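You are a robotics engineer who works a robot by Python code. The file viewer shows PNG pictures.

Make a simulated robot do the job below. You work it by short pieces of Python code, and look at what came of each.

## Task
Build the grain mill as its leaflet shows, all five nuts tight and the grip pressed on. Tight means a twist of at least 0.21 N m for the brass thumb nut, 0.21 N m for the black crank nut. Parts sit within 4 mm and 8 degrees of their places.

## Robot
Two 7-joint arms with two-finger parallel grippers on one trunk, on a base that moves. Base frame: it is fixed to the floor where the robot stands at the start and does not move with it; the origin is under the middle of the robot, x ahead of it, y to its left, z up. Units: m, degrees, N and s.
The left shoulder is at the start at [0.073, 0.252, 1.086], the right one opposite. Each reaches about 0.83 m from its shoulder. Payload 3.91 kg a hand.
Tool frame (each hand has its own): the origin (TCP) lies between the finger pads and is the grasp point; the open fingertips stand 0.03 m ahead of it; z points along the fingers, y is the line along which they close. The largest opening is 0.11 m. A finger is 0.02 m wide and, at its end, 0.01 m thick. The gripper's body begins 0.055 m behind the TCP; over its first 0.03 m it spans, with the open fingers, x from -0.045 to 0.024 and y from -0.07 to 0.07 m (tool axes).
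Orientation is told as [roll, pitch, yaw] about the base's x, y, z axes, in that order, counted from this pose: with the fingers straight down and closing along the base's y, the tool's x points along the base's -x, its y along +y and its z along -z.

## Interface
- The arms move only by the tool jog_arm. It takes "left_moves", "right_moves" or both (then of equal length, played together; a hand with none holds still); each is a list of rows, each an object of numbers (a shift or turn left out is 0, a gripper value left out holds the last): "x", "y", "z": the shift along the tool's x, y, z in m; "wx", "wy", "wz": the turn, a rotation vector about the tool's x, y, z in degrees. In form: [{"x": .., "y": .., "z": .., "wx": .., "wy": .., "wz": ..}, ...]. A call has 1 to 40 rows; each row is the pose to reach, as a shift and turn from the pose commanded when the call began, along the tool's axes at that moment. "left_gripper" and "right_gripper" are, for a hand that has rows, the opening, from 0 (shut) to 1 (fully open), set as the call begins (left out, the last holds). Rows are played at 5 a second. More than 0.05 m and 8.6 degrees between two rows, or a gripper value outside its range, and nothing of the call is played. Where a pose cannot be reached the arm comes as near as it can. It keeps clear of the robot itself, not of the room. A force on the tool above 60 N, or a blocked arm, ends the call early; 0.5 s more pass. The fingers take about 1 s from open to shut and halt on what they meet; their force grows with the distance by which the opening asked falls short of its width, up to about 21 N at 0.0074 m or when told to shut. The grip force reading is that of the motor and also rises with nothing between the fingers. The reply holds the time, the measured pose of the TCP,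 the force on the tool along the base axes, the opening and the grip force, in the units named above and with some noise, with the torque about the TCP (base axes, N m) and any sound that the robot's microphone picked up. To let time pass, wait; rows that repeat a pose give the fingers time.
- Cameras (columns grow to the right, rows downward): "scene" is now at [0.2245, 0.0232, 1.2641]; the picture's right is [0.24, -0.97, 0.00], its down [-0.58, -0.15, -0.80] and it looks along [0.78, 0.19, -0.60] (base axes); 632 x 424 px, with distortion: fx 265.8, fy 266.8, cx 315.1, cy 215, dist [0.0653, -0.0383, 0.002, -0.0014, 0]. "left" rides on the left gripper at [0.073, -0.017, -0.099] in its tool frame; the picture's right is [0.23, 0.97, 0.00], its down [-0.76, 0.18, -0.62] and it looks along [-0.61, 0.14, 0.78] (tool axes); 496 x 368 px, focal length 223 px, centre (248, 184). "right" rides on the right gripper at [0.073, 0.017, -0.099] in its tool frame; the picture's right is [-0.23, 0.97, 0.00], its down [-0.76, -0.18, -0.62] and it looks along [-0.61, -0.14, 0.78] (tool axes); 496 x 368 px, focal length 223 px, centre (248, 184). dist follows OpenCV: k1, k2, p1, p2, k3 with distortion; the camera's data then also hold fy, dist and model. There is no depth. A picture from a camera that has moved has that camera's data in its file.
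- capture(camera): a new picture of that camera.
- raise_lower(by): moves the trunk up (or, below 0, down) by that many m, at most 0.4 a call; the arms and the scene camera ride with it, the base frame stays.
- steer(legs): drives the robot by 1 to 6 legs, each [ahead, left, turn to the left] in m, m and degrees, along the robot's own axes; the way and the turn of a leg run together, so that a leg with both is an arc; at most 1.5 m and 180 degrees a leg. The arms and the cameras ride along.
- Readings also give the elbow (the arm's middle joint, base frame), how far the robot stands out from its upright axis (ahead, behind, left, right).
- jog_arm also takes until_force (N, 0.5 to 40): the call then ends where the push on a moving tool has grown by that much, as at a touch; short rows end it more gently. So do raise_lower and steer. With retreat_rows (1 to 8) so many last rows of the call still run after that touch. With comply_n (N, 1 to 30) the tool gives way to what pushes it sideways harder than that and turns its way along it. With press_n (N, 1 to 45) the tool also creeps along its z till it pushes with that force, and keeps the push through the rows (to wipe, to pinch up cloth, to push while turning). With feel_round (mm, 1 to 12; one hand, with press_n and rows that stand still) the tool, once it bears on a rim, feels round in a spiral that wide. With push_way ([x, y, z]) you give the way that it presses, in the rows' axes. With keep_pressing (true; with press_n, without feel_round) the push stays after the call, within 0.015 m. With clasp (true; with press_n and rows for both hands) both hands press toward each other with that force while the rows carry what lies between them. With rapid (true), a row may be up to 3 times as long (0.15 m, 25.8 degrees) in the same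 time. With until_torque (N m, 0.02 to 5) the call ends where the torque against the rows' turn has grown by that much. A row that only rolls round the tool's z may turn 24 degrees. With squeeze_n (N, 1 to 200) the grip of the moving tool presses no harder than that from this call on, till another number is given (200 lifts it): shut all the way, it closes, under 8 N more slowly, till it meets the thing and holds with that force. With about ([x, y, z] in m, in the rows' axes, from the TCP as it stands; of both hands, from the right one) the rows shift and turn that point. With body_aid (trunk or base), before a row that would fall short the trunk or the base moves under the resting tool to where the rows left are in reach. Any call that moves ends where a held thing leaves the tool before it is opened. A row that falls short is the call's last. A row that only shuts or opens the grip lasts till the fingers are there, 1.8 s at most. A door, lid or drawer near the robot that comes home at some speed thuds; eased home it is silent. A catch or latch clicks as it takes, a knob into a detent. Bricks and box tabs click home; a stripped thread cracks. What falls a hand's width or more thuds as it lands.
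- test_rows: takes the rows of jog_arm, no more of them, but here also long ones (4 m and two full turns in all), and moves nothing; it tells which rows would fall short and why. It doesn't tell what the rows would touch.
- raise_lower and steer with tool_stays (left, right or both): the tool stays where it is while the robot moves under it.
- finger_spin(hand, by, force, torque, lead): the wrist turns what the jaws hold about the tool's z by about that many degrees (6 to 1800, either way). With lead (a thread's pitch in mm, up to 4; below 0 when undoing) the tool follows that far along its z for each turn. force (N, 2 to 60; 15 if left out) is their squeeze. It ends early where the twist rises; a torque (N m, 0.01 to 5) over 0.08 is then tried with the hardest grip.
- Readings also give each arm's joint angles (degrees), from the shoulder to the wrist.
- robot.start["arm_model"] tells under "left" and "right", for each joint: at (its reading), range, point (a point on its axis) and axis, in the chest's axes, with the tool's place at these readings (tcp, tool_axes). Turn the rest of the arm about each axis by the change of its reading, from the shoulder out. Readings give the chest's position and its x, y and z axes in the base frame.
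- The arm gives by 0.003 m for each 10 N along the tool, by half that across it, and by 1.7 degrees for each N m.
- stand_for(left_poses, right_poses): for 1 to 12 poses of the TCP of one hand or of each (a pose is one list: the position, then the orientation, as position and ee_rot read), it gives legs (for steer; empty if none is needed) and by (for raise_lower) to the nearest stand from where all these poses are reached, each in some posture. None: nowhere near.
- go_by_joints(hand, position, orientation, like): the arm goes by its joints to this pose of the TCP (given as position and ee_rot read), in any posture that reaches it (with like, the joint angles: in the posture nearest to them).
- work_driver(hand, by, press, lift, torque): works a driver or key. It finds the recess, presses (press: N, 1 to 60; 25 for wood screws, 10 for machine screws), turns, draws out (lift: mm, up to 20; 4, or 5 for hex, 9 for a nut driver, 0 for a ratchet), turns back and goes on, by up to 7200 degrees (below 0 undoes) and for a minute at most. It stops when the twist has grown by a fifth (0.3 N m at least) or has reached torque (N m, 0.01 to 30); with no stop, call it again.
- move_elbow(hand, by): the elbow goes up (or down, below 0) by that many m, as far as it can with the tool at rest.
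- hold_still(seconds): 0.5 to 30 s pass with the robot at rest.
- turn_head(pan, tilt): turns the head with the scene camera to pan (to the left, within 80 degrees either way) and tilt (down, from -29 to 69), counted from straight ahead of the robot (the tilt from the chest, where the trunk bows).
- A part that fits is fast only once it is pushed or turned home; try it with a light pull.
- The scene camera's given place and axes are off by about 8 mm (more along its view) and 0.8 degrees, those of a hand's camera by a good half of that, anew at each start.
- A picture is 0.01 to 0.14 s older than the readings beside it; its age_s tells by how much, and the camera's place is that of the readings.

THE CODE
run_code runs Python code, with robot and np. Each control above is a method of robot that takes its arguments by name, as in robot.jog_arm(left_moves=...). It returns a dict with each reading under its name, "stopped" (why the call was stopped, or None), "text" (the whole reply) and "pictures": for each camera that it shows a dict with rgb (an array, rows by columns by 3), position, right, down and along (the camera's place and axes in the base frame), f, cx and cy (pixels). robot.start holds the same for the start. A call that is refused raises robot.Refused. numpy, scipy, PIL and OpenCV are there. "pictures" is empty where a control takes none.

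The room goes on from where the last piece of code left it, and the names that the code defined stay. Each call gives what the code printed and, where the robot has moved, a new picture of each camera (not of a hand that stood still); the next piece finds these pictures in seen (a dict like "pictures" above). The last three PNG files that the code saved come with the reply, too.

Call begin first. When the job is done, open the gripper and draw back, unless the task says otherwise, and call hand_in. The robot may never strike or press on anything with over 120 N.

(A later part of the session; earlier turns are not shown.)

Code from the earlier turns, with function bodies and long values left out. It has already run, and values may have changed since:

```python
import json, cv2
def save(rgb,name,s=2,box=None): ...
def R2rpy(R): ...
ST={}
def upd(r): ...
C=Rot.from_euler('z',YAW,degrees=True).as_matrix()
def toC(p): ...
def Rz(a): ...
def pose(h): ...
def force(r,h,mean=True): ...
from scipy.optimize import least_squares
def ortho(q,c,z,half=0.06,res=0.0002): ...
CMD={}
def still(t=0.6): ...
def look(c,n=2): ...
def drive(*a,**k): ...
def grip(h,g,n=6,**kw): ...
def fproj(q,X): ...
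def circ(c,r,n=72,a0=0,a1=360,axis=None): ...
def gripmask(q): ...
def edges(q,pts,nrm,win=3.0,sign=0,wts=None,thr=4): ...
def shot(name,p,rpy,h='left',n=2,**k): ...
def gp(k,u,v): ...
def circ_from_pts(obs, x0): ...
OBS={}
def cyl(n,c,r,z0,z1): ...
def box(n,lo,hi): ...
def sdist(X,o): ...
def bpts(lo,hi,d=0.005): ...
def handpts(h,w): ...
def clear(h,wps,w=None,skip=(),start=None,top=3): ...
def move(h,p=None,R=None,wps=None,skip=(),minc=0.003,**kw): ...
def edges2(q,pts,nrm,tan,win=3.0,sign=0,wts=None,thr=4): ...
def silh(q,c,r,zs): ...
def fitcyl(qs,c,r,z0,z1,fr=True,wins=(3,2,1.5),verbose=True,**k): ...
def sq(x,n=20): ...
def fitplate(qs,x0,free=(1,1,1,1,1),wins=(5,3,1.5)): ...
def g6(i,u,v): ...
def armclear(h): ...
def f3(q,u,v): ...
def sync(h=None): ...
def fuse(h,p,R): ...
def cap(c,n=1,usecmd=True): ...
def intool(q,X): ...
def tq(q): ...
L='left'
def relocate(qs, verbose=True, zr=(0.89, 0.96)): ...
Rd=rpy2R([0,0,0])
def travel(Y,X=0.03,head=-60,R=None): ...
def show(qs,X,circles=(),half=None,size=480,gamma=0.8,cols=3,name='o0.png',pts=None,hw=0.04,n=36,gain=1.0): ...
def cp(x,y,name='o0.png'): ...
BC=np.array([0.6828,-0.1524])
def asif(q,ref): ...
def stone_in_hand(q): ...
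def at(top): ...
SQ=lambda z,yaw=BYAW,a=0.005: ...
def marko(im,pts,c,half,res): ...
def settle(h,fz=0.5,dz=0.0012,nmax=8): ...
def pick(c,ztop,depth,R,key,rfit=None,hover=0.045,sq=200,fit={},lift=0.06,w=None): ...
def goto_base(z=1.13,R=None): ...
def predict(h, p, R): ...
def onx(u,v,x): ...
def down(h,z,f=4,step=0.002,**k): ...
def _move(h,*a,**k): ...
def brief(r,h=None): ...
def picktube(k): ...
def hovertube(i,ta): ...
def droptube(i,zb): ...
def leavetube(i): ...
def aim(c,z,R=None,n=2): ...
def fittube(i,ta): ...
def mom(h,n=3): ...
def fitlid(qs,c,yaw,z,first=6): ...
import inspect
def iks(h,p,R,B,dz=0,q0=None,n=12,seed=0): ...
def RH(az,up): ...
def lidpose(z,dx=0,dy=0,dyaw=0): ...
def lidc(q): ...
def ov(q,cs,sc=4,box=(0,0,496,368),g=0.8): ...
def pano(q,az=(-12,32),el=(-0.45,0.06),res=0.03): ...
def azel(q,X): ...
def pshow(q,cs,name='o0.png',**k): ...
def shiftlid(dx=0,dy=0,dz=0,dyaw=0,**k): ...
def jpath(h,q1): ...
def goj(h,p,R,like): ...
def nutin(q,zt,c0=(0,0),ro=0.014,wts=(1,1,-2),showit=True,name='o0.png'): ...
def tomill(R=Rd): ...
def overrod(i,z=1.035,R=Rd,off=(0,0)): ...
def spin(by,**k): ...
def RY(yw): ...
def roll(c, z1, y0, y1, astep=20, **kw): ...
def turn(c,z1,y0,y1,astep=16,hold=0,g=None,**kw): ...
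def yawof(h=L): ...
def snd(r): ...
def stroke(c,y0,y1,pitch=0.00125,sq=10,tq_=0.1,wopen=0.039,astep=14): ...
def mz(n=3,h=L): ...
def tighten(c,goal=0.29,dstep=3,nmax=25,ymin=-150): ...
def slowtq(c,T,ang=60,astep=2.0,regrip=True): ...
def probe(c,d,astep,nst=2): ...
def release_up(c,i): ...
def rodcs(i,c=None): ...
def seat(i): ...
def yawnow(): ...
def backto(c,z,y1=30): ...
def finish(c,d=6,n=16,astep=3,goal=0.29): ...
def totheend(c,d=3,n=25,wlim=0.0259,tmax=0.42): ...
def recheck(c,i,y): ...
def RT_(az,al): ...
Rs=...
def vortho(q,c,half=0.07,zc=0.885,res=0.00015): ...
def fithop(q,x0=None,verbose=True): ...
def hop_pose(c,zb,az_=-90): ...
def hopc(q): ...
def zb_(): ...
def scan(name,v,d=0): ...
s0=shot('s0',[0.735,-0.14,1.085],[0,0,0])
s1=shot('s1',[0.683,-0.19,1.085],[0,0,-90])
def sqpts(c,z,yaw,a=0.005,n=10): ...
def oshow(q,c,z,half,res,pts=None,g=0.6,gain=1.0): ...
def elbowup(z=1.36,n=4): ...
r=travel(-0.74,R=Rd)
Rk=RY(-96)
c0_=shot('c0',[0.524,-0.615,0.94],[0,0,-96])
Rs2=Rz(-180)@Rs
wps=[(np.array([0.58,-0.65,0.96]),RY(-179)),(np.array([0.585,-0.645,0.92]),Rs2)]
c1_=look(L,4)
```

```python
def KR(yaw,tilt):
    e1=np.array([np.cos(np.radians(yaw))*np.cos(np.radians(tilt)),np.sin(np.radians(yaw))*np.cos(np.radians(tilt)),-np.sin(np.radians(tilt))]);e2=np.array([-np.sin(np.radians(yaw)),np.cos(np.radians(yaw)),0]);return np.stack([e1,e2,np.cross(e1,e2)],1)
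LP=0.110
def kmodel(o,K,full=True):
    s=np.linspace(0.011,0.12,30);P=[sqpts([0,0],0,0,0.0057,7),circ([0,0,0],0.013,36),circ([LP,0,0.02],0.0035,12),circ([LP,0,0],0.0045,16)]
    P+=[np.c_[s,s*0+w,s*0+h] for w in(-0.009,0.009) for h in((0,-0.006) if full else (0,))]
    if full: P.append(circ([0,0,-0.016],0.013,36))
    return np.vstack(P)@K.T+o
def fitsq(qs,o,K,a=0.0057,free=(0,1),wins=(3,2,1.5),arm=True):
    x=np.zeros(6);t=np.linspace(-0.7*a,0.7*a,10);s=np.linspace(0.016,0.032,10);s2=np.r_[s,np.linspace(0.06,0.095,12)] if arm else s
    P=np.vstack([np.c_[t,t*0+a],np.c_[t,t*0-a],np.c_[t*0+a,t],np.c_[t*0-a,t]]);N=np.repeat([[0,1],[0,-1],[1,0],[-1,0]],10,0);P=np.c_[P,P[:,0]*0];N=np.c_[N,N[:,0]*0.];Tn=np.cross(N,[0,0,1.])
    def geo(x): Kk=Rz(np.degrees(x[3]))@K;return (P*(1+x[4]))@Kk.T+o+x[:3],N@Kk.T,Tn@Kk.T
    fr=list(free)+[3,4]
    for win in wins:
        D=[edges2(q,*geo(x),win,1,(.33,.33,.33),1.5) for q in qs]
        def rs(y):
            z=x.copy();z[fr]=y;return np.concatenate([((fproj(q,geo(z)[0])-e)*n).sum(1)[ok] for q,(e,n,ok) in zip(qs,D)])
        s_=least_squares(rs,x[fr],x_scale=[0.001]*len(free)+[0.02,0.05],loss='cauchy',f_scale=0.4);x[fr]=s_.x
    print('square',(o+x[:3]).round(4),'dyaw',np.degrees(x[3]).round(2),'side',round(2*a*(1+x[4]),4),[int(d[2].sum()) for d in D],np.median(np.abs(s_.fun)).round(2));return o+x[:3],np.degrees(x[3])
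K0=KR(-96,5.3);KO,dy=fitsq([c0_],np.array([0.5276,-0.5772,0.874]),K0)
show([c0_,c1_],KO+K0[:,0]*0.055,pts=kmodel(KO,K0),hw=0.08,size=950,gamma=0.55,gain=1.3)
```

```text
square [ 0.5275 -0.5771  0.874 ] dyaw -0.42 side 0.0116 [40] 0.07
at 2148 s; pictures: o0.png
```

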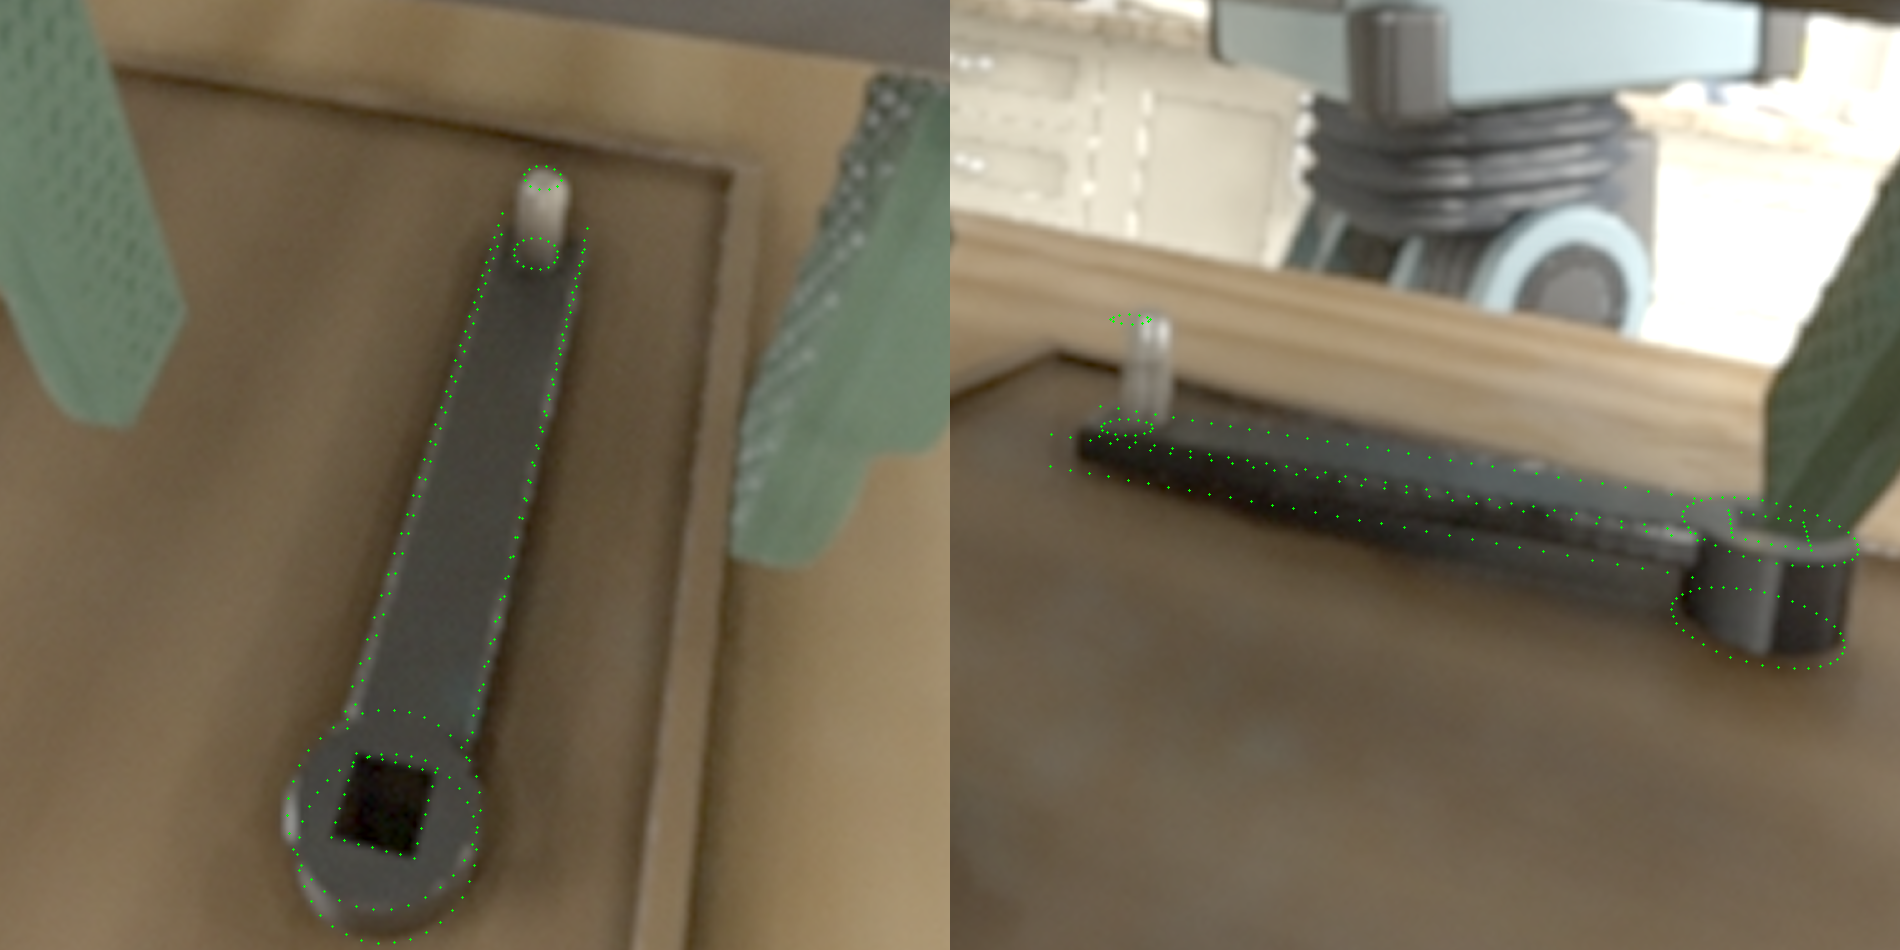

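```python
LP=0.1065
def kmodel(o,K,full=True):
    s=np.linspace(0.011,0.1155,30);P=[sqpts([0,0],0,0,0.0057,7),circ([0,0,0],0.013,36),circ([LP,0,0.02],0.0035,12),circ([LP,0,0],0.0045,16)]
    P+=[np.c_[s,s*0+w,s*0+h] for w in(-0.009,0.009) for h in((0,-0.006) if full else (0,))]
    if full: P.append(circ([0,0,-0.0145],0.013,36))
    return np.vstack(P)@K.T+o
K0=KR(-96,4.5);KO,dy=fitsq([c0_],np.array([0.5276,-0.5772,0.8732]),K0)
show([c0_,c1_],KO+K0[:,0]*0.055,pts=kmodel(KO,K0),hw=0.08,size=950,gamma=0.55,gain=1.3)
RK=np.stack([-K0[:,0],K0[:,1],-K0[:,2]],1);print(RK,R2rpy(RK))
tk=KO+K0@[0.045,0,-0.009+0.03];print(tk)
move(L,wps=[(np.array([0.58,-0.65,0.97]),RY(-179)),(np.array([0.56,-0.65,0.98]),RY(-130))],quiet=True,grip=0.036/0.11);elbowup(1.36)
move(L,tk+K0[:,2]*0.05,RK,quiet=True);c2_=look(L,3);print(armclear(L),predict(L,tk,RK))
fitsq([c2_],KO,K0)
show([c2_],KO+K0[:,0]*0.055,pts=kmodel(KO,K0,False),hw=0.08,size=950,gamma=0.55,gain=1.3,name='o1.png')
```

```text
square [ 0.5276 -0.5773  0.8732] dyaw -0.51 side 0.0116 [40] 0.07
[[ 0.1042  0.9945  0.0082]
 [ 0.9915 -0.1045  0.078 ]
 [ 0.0785  0.     -0.9969]] [  0.    4.5 -96. ]
[ 0.5227 -0.6236  0.8906]
elbow [ 0.48 -0.41  1.35] [50.6, 119.1, -72.4, 133.2, 86.7, -53.3, -50.6] [0.149, 0.156, 0.105]
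[0.141, 0.146, 0.08] ([0.118, 0.118, 0.058], array([ 46., 110., -85., 133.,  64., -48.,   0.]), array([ 0.52, -0.44,  1.31]))
square [ 0.5269 -0.5768  0.8732] dyaw -0.16 side 0.0117 [40] 0.05
at 2153 s; pictures: scene, left, o0.png, o1.png
```

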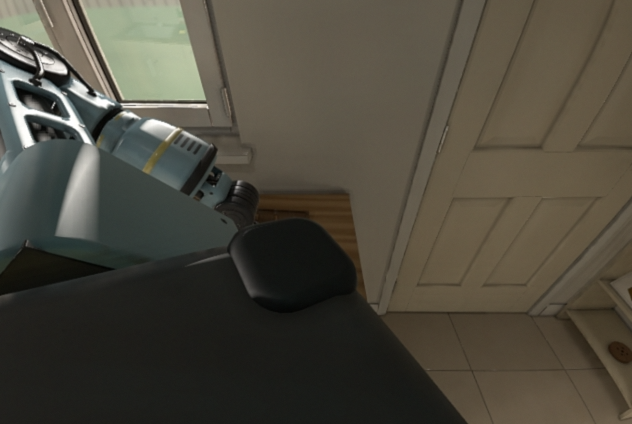

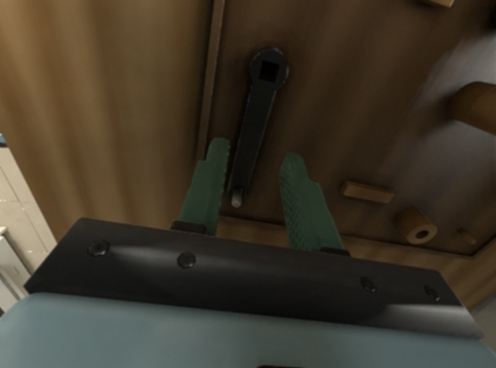

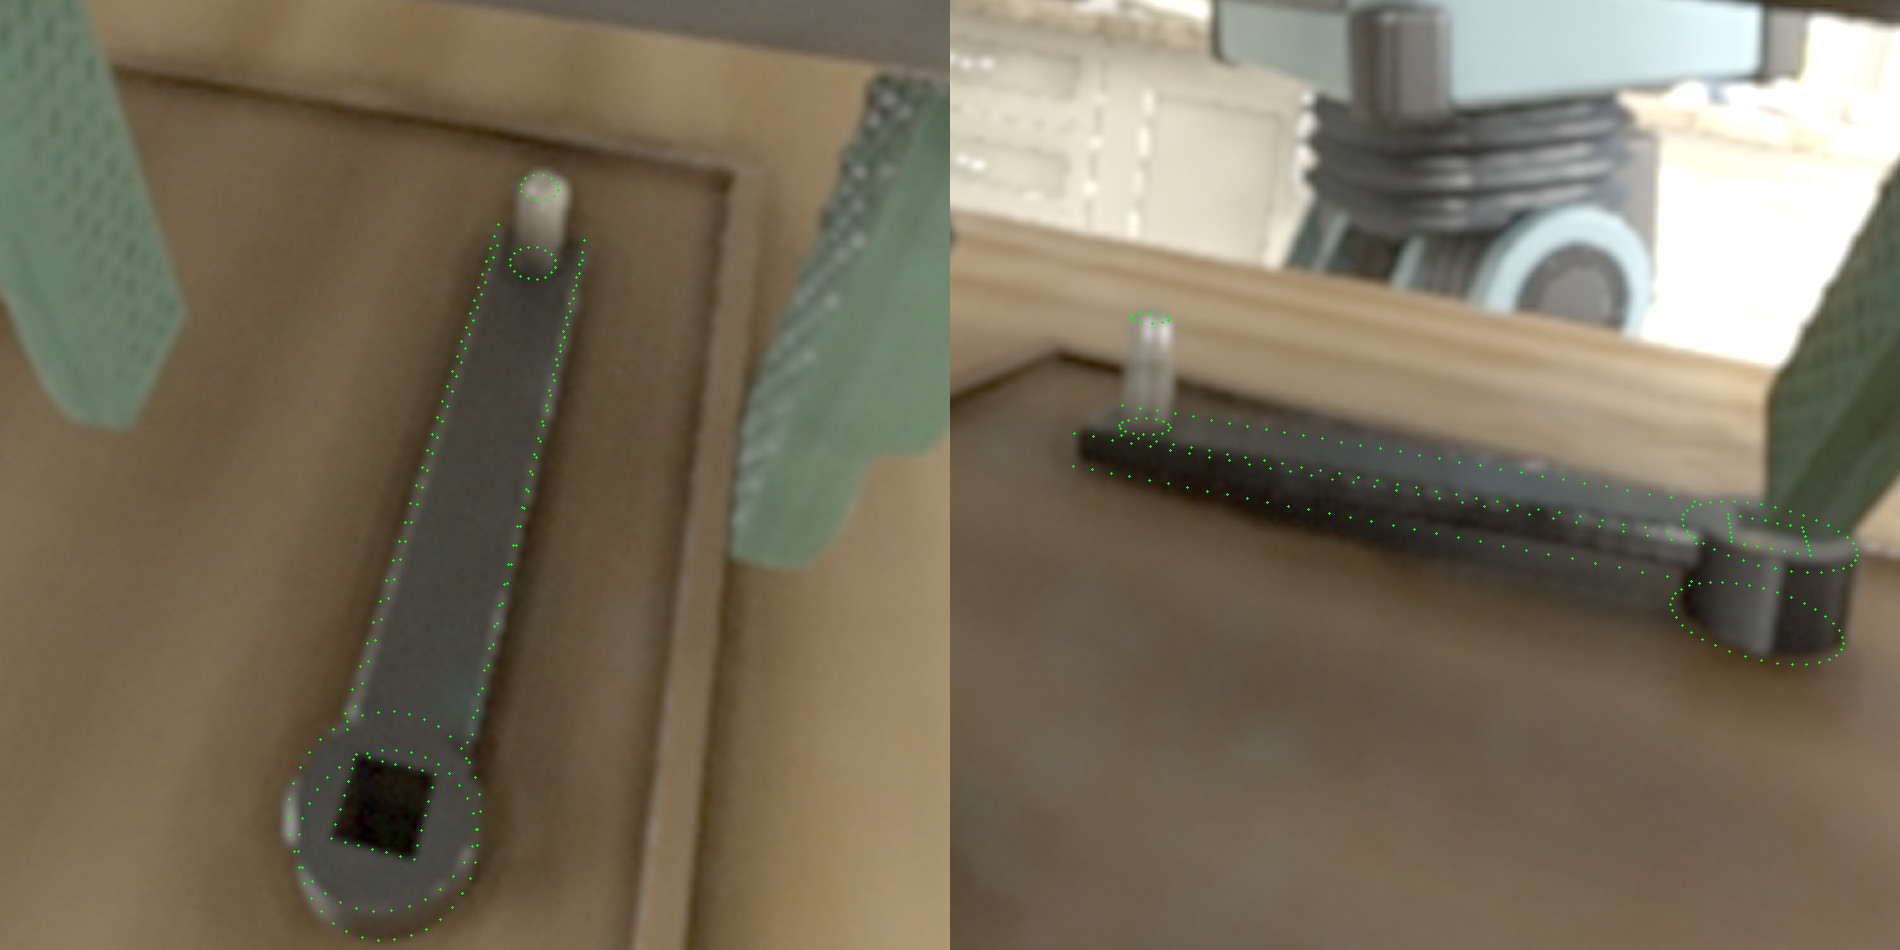

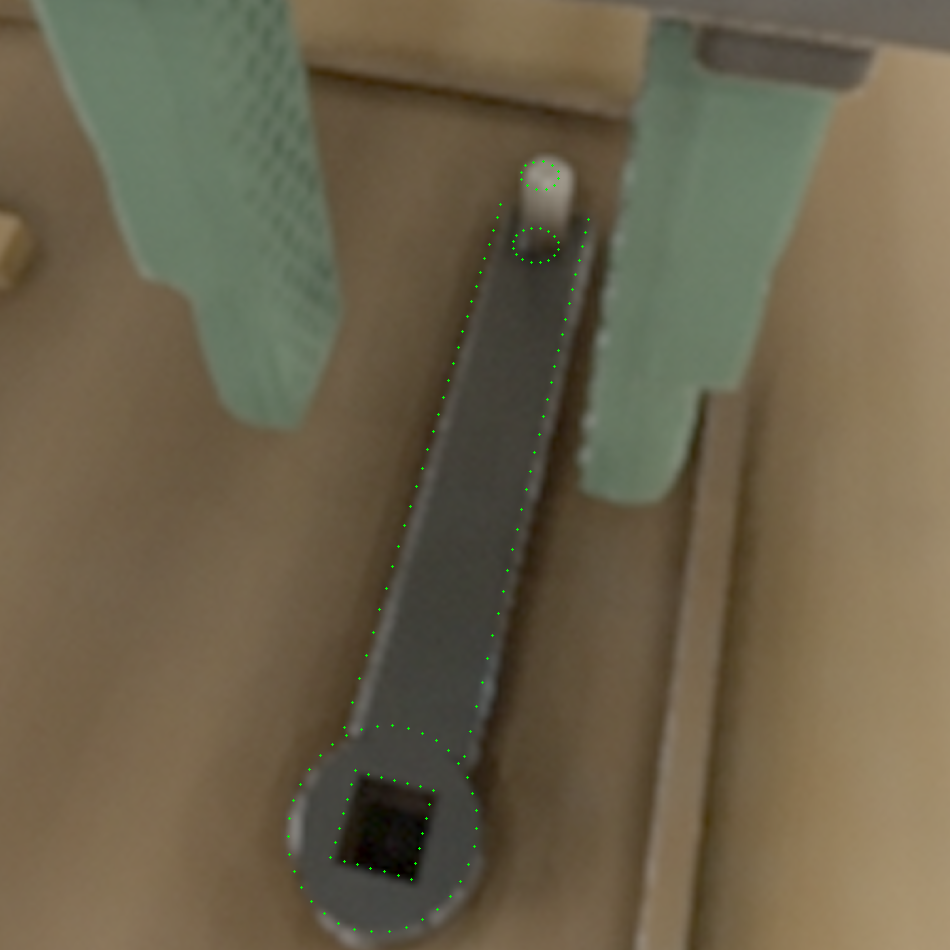

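```python
KO=np.array([0.5271,-0.5770,0.8739]);K0=KR(-96.2,4.5);RK=np.stack([-K0[:,0],K0[:,1],-K0[:,2]],1);tk=KO+K0@[0.045,0,-0.009+0.03]
move(L,tk+K0[:,2]*0.02,RK,quiet=True,skip=('crank','pin'),step=0.01)
r=move(L,tk,RK,skip='all',step=0.003,until_force=3);assert not r['stopped'];print(armclear(L))
c3_=look(L,2);o3,_=fitsq([c3_],KO,K0)
r=grip(L,0.0,n=6,squeeze_n=200);brief(r,L);c4_=look(L,2);o4,_=fitsq([c4_],KO,K0)
OBS.pop('crank',None);OBS.pop('pin',None)
r=move(L,tk+[0,0,0.05],RK,skip='all',step=0.008,quiet=True);c5_=look(L,3);print(mom(L,2));o5,dy5=fitsq([asif(c5_,c4_)],KO,K0)
Hk=intool(c4_,o5);print(Hk)
show([c4_,asif(c5_,c4_)],KO+K0[:,0]*0.045,pts=kmodel(o5,K0,False),hw=0.075,size=900,gamma=0.55,gain=1.3)
```

```text
left p [ 0.5215 -0.6235  0.8904] rot [  0.1   4.5 -96.3] F [-0.2 -1.1  0. ] M [-0.   -0.02 -0.02] w 0.0361 gf 0.0 elb [ 0.52 -0.44  1.31] q [ 45 110 -85 134  64 -48   1]
[0.119, 0.119, 0.059]
square [ 0.5269 -0.5768  0.8739] dyaw 0.27 side 0.0117 [40] 0.11
left p [ 0.5214 -0.6232  0.8906] rot [  0.1   4.5 -96.3] F [0.  0.1 0.1] M [0.03 0.02 0.01] w 0.0172 gf 20.9 elb [ 0.52 -0.44  1.31] q [ 45 110 -85 134  64 -48   1]
square [ 0.5269 -0.5768  0.8739] dyaw 0.41 side 0.0117 [40] 0.08
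(array([ 0.29, -0.01, -0.43]), array([0.023, 0.013, 0.007]))
square [ 0.5269 -0.5768  0.8739] dyaw 0.09 side 0.0117 [25] 0.08
[0.0453 0.0002 0.0208]
at 2163 s; pictures: scene, left, o0.png
```

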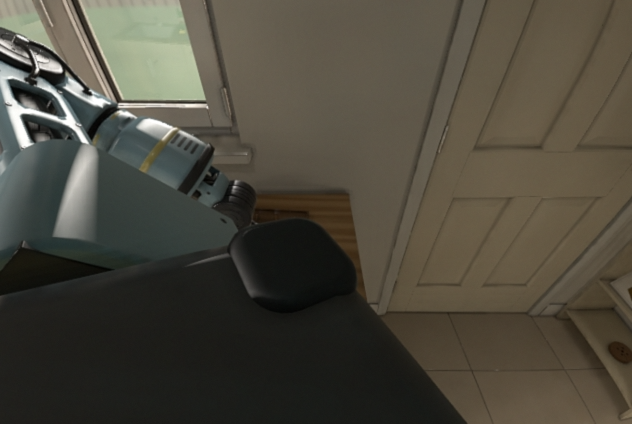

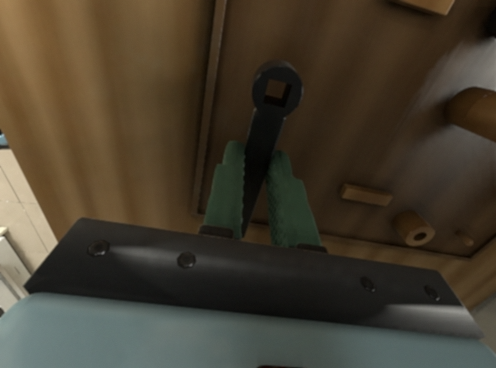

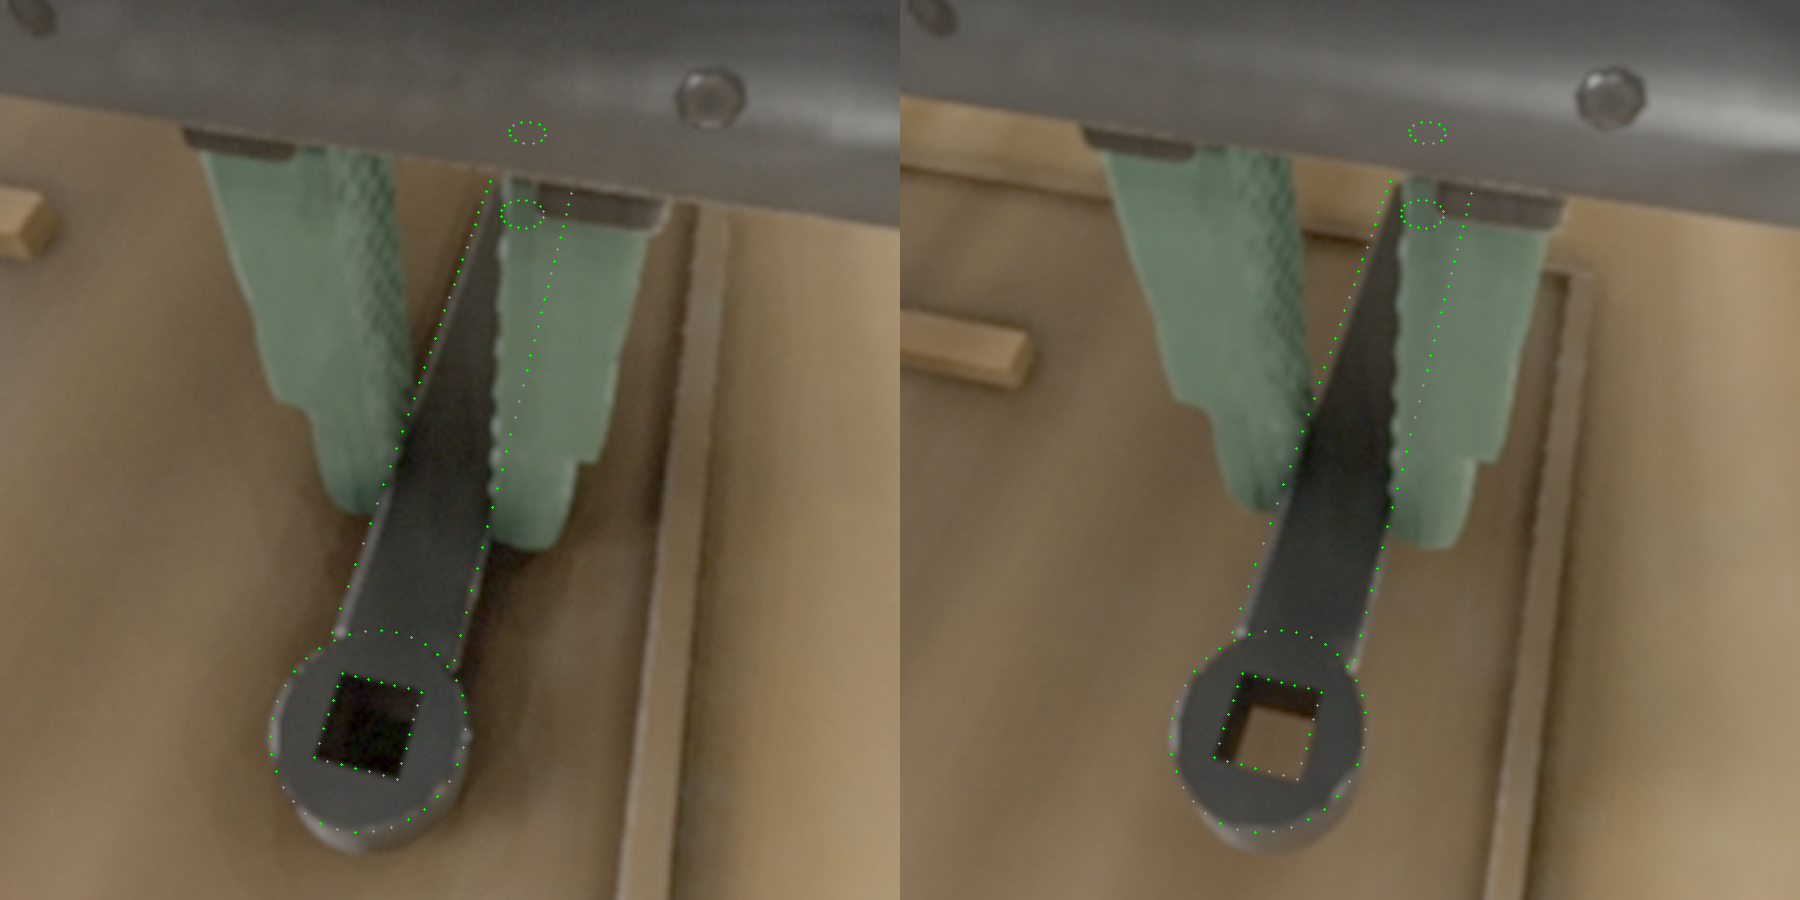

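```python
Rc_=RY(-90.8);SC=np.array([0.6829,-0.1528])
def crank_pose(zt,c=None,R=None):
    R=Rc_ if R is None else R;c=SC if c is None else c;return np.r_[c,zt]-R@Hk,R
move(L,[0.56,-0.65,1.0],Rc_,quiet=True);print(armclear(L))
move(L,[0.63,-0.68,1.1],Rc_,quiet=True);print(armclear(L))
r=travel(-0.05,R=Rc_);brief(r,L)
move(L,*crank_pose(1.12),quiet=True);print(armclear(L),ST['left_joint angles']);elbowup(1.34)
move(L,*crank_pose(1.095),quiet=True);d0=look(L,2)
move(L,*crank_pose(1.072),quiet=True,step=0.005,until_force=2);d1=look(L,3);print(armclear(L),d1['T'][0]+d1['T'][1]@Hk)
def kpts(q):
    p,R=q['T'];o=p+R@Hk;return np.vstack([sqpts(o,o[2],-0.8,0.0058,7),sqpts(o,o[2]-0.014,-0.8,0.0058,7)])
shaftpts=np.vstack([circ(np.r_[SC,1.05],0.003,20),circ(np.r_[SC,1.019],0.011,30),sqpts(SC,1.0353,-0.8,0.005,5)])
save(np.hstack([oshow(q,SC,1.05,0.022,0.00005,None) for q in (d0,d1)]),'o1.png',1)
show([d1],np.r_[SC,1.05],pts=np.vstack([kpts(d1),shaftpts]),hw=0.025,size=900,gamma=0.6)
```

```text
[0.154, 0.161, 0.113]
[0.15, 0.156, 0.159]
base [  0.0276  -0.0525 -60.3   ] stopped None [0.41, 0.28, 0.64, 0.628] [0.0395, -0.0446, 1.2452]
['stops so far: 1']
left p [0.649  0.0099 1.2191] rot [ -0.2   0.  -91. ] F [-0.4 -0.2 -1.4] M [-0.01  0.02  0.02] w 0.0172 gf 20.6 elb [0.48 0.27 1.36] q [ 53 117 -30 107 114 -97 -28]
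[0.158, 0.217, 0.212] [-21.4, 124.2, 21.3, 87.2, 119.7, -76.2, -20.7]
elbow [0.56 0.08 1.39] [-21.4, 124.2, 21.3, 87.2, 119.7, -76.2, -20.7] [0.158, 0.217, 0.212]
[0.149, 0.203, 0.188] [ 0.683  -0.1538  1.072 ]
at 2176 s; pictures: scene, right, left, o1.png, o0.png
```

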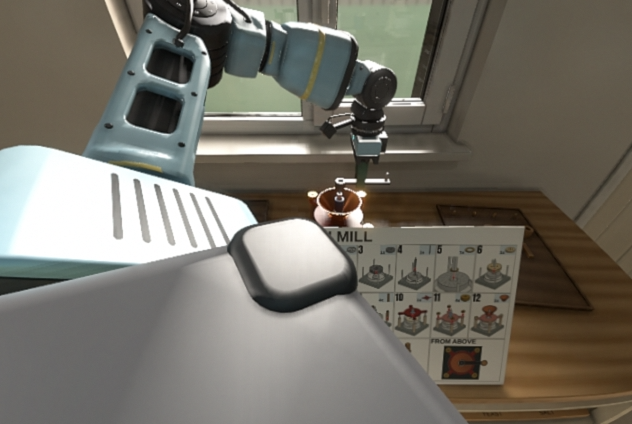

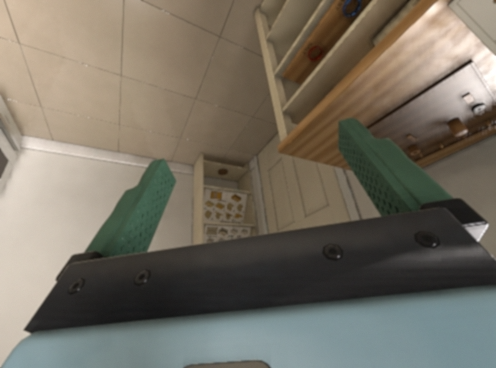

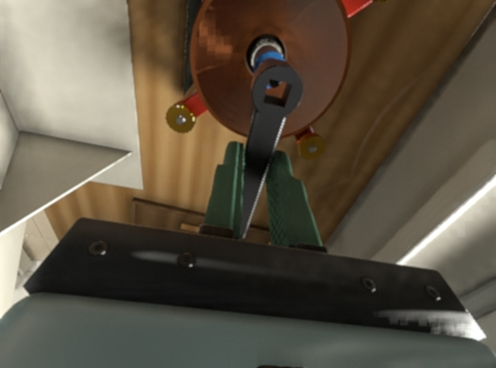

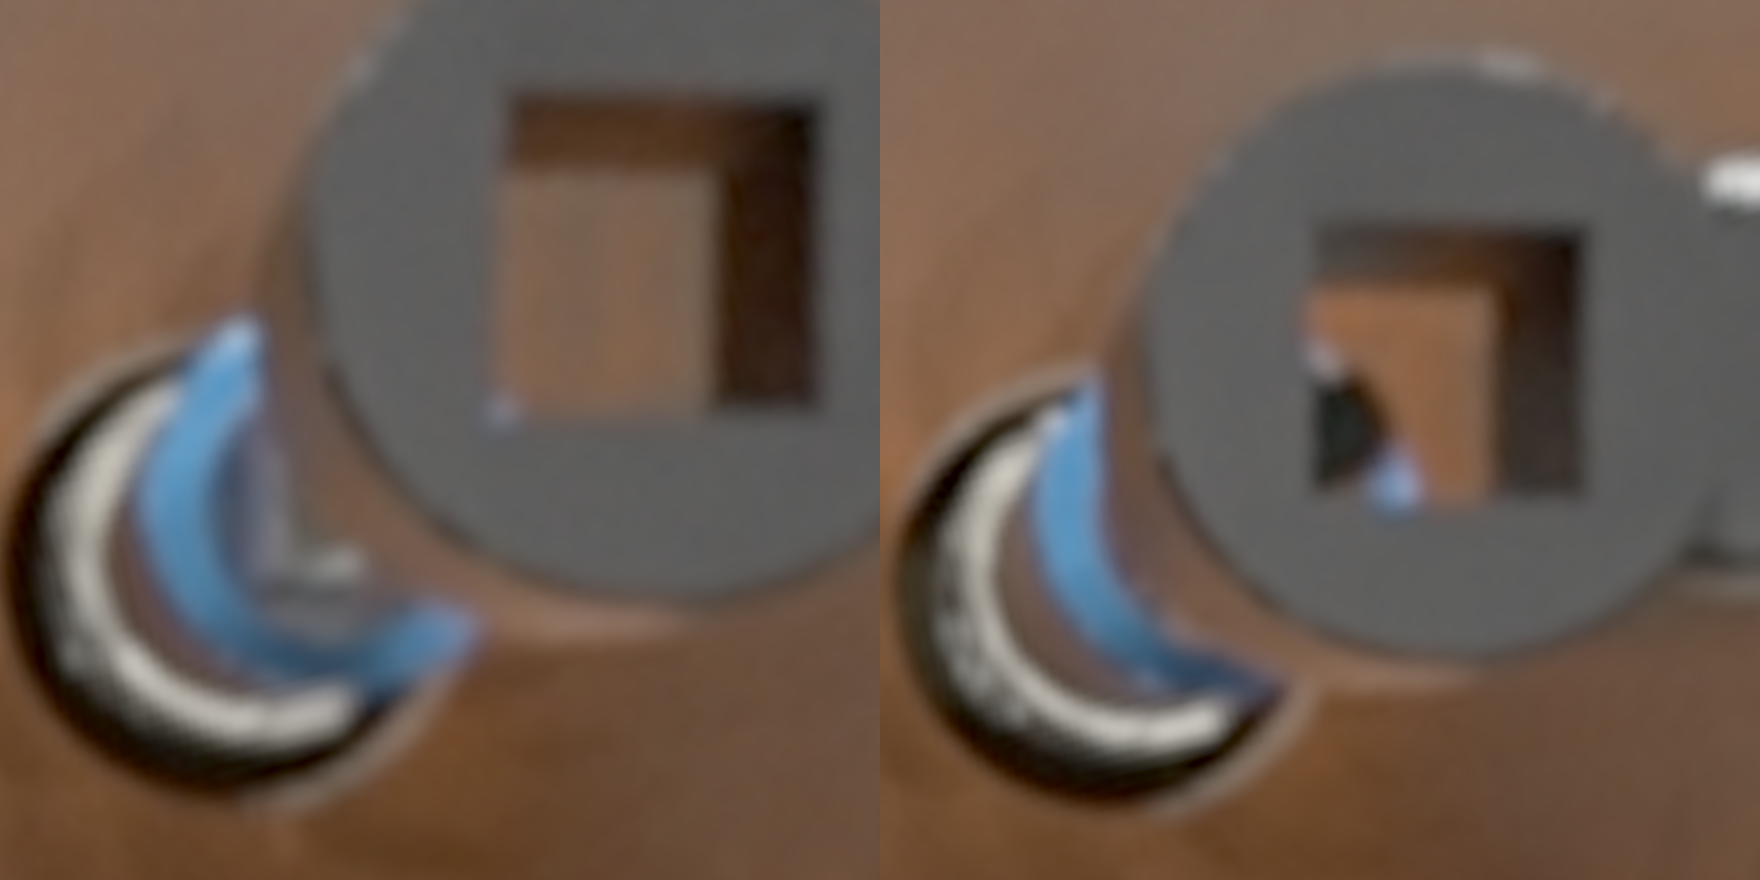

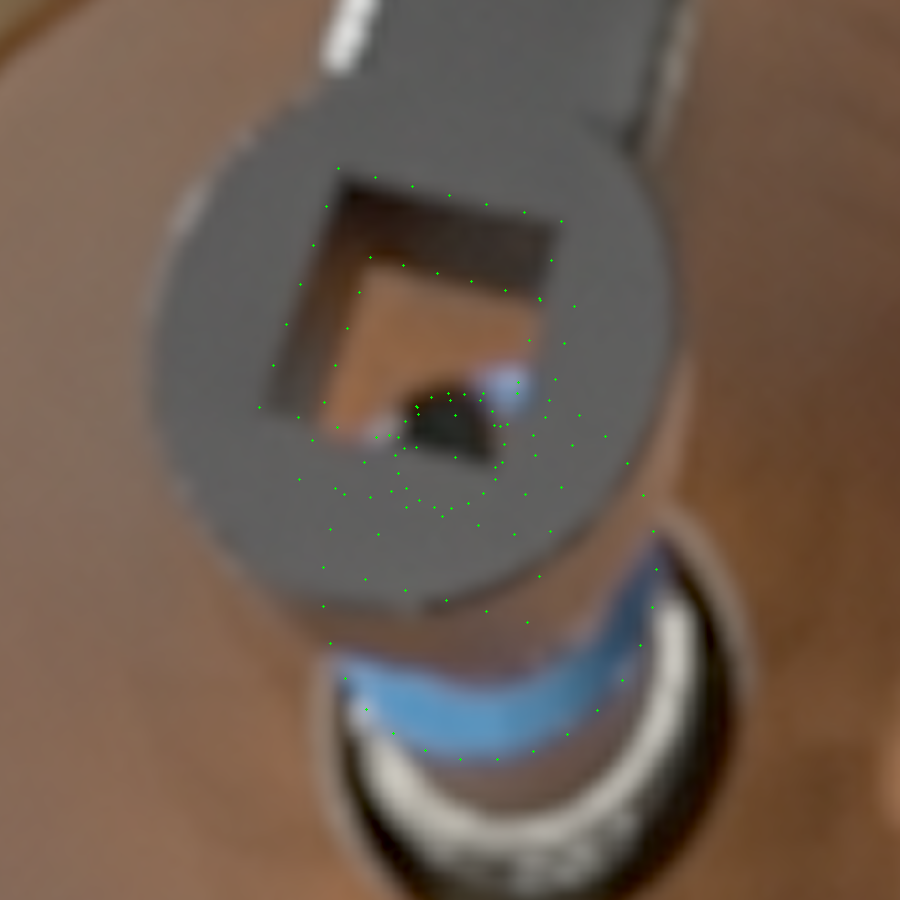

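```python
SC=np.array([0.6829,-0.1530])
move(L,*crank_pose(1.068),quiet=True,skip='all');look(L)
r=move(L,*crank_pose(1.052),quiet=True,step=0.002,until_force=2,skip='all');assert not r['stopped'];d2=look(L,3);print(d2['T'][0]+d2['T'][1]@Hk,CMD[L][0]+CMD[L][1]@Hk)
save(oshow(d2,SC,1.051,0.018,0.00004,np.vstack([circ(np.r_[SC,0],0.003,20),sqpts(d2['T'][0]+d2['T'][1]@Hk,0,-0.8,0.0058,7)])),'o0.png',1)
```

```text
[ 0.6827 -0.1531  1.0522] [ 0.6828 -0.1531  1.0521]
at 2181 s; pictures: scene, left, o0.png
```

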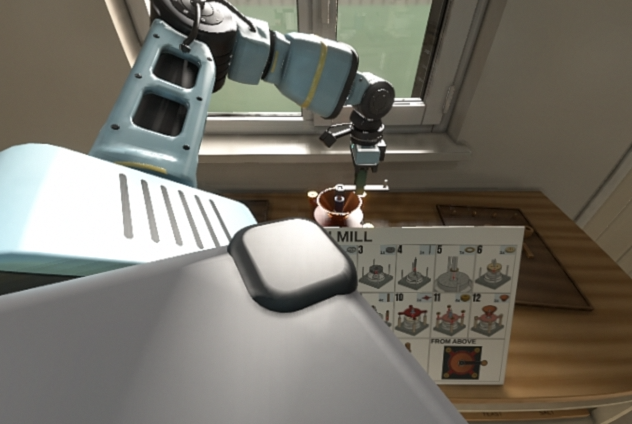

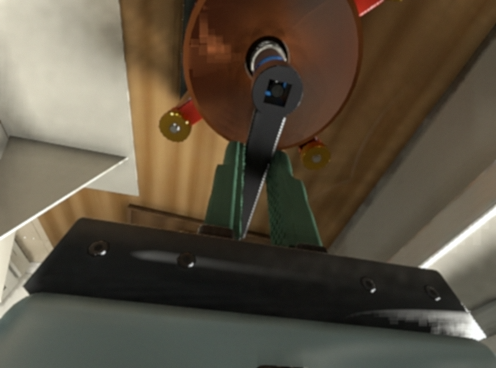

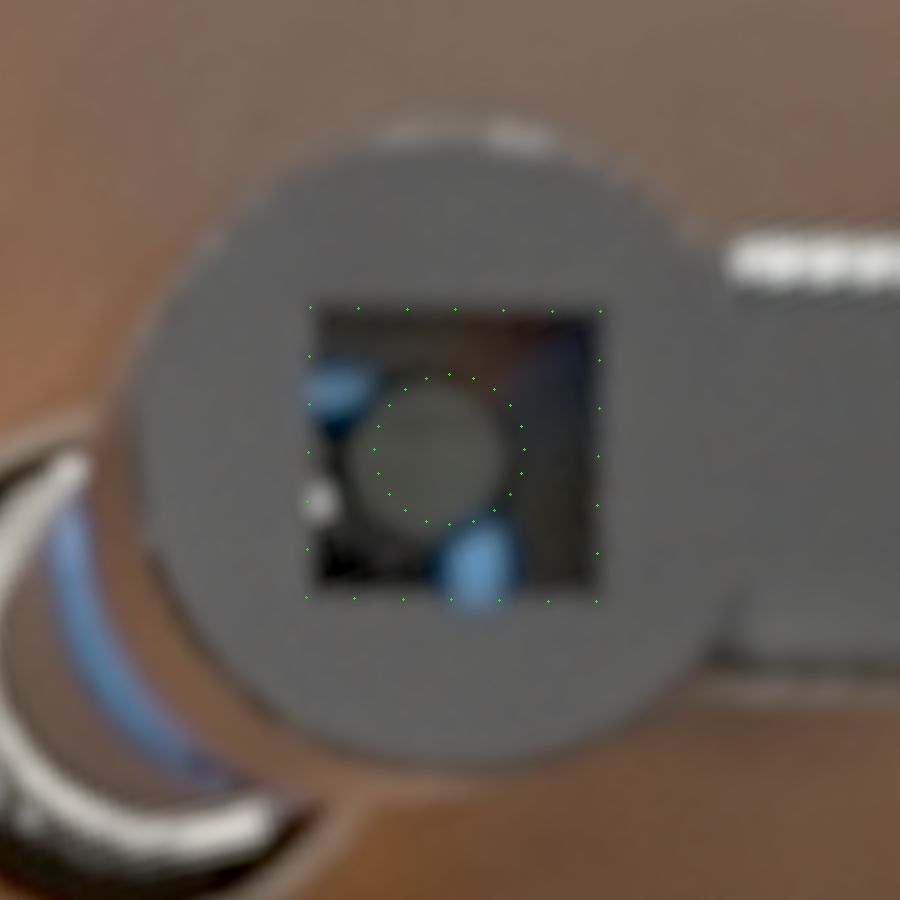

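```python
p=CMD[L][0];move(L,p+[0,0.0006,0],skip='all',quiet=True);still(0.5)
def kz(): p,R=pose(L);return (p+R@Hk).round(4)
r=move(L,CMD[L][0]-[0,0,0.0165],step=0.001,until_force=2.5,skip='all');print(kz(),r['stopped'])
if not r['stopped']:
    for i in range(8):
        move(L,CMD[L][0]-[0,0,0.0007],skip='all',quiet=True,check=False);r=still(0.5);F=force(r,L);print(kz(),F.round(1))
        if F[2]>1.0: break
d3=look(L,3);o=d3['T'][0]+d3['T'][1]@Hk;print(o)
save(oshow(d3,SC,o[2],0.018,0.00004,np.vstack([sqpts(o,0,-0.8,0.0058,7)])),'o0.png',1)
```

```text
left p [ 0.6815 -0.198   1.057 ] rot [  0.    0.1 -90.7] F [-0.5 -0.5 -1. ] M [0.01 0.04 0.  ] w 0.0172 gf 21.1 elb [0.57 0.06 1.36] q [-30 123  20  90 116 -66 -19]
[ 0.6823 -0.1527  1.0363] None
[ 0.6824 -0.1527  1.0362] [ 0.1  0.  -0.9]
[ 0.6824 -0.1536  1.0346] [ 0.1  0.4 -0.4]
[ 0.6833 -0.1514  1.0339] [0.5 0.  2.5]
[ 0.6825 -0.1521  1.0337]
at 2189 s; pictures: scene, left, o0.png
```

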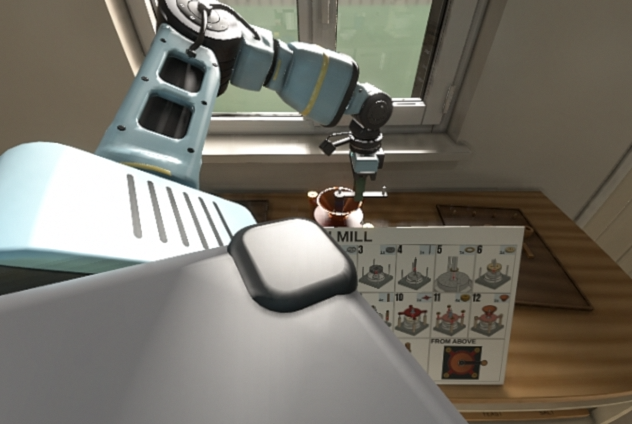

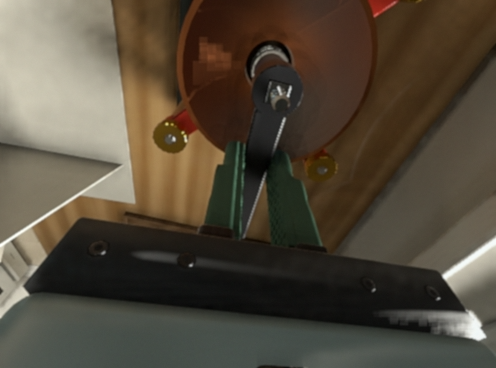

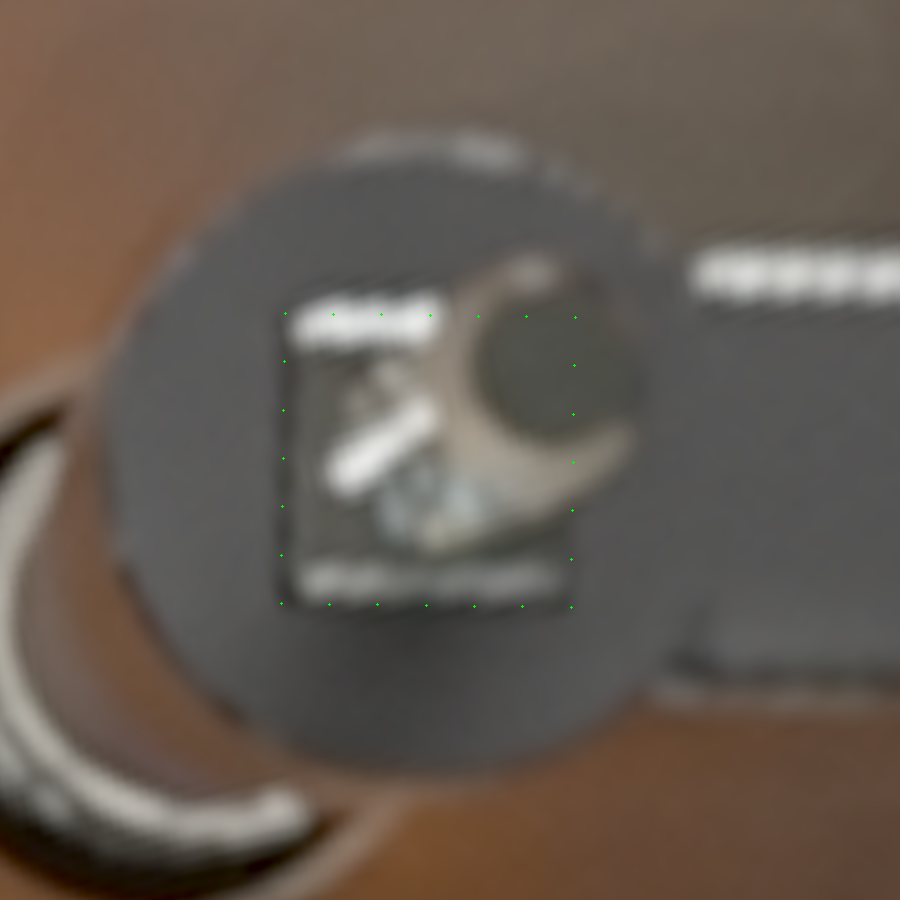

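```python
move(L,CMD[L][0]+[0,0,0.0007],skip='all',quiet=True,check=False);still(0.5)
p0_,R0_=CMD[L];ax=p0_+R0_@Hk
def tau(r):
    F=force(r,L,False);M=C.T@np.array(r['left_moment']);return (M+np.cross(CMD[L][0]-ax,F))[2]
def crankto(a):
    R=Rz(a)@R0_;return move(L,ax-R@Hk,R,skip='all',quiet=True,check=False,astep=1.5,until_force=6)
for a in (-2,-4,-6,-8,-10,-13):
    r=crankto(a);t1=tau(r);r2=still(0.5);print(a,round(t1,3),round(tau(r2),3),force(r2,L).round(1),r['stopped'])
    if r['stopped'] or abs(t1)>0.45: break
d4=look(L,3);o=d4['T'][0]+d4['T'][1]@Hk
save(np.hstack([oshow(q,SC,1.034,0.018,0.00005) for q in (d3,d4)]),'o0.png',1)
save(np.hstack([oshow(q,SC,0.975,0.03,0.00008) for q in (d3,d4)]),'o1.png',1)
```

```text
-2 -0.04 -0.052 [ 0.3 -0.1  0.5] None
-4 0.006 0.025 [ 0.7  0.  -0. ] None
-6 -0.021 -0.024 [ 0.2 -0.4 -0.1] None
-8 0.032 0.042 [ 0.5 -0.2 -0.1] None
-10 0.04 0.008 [ 0.5 -0.3 -0.2] None
-13 0.065 0.05 [ 1.2 -0.2 -0.2] None
at 2198 s; pictures: scene, left, o0.png, o1.png
```

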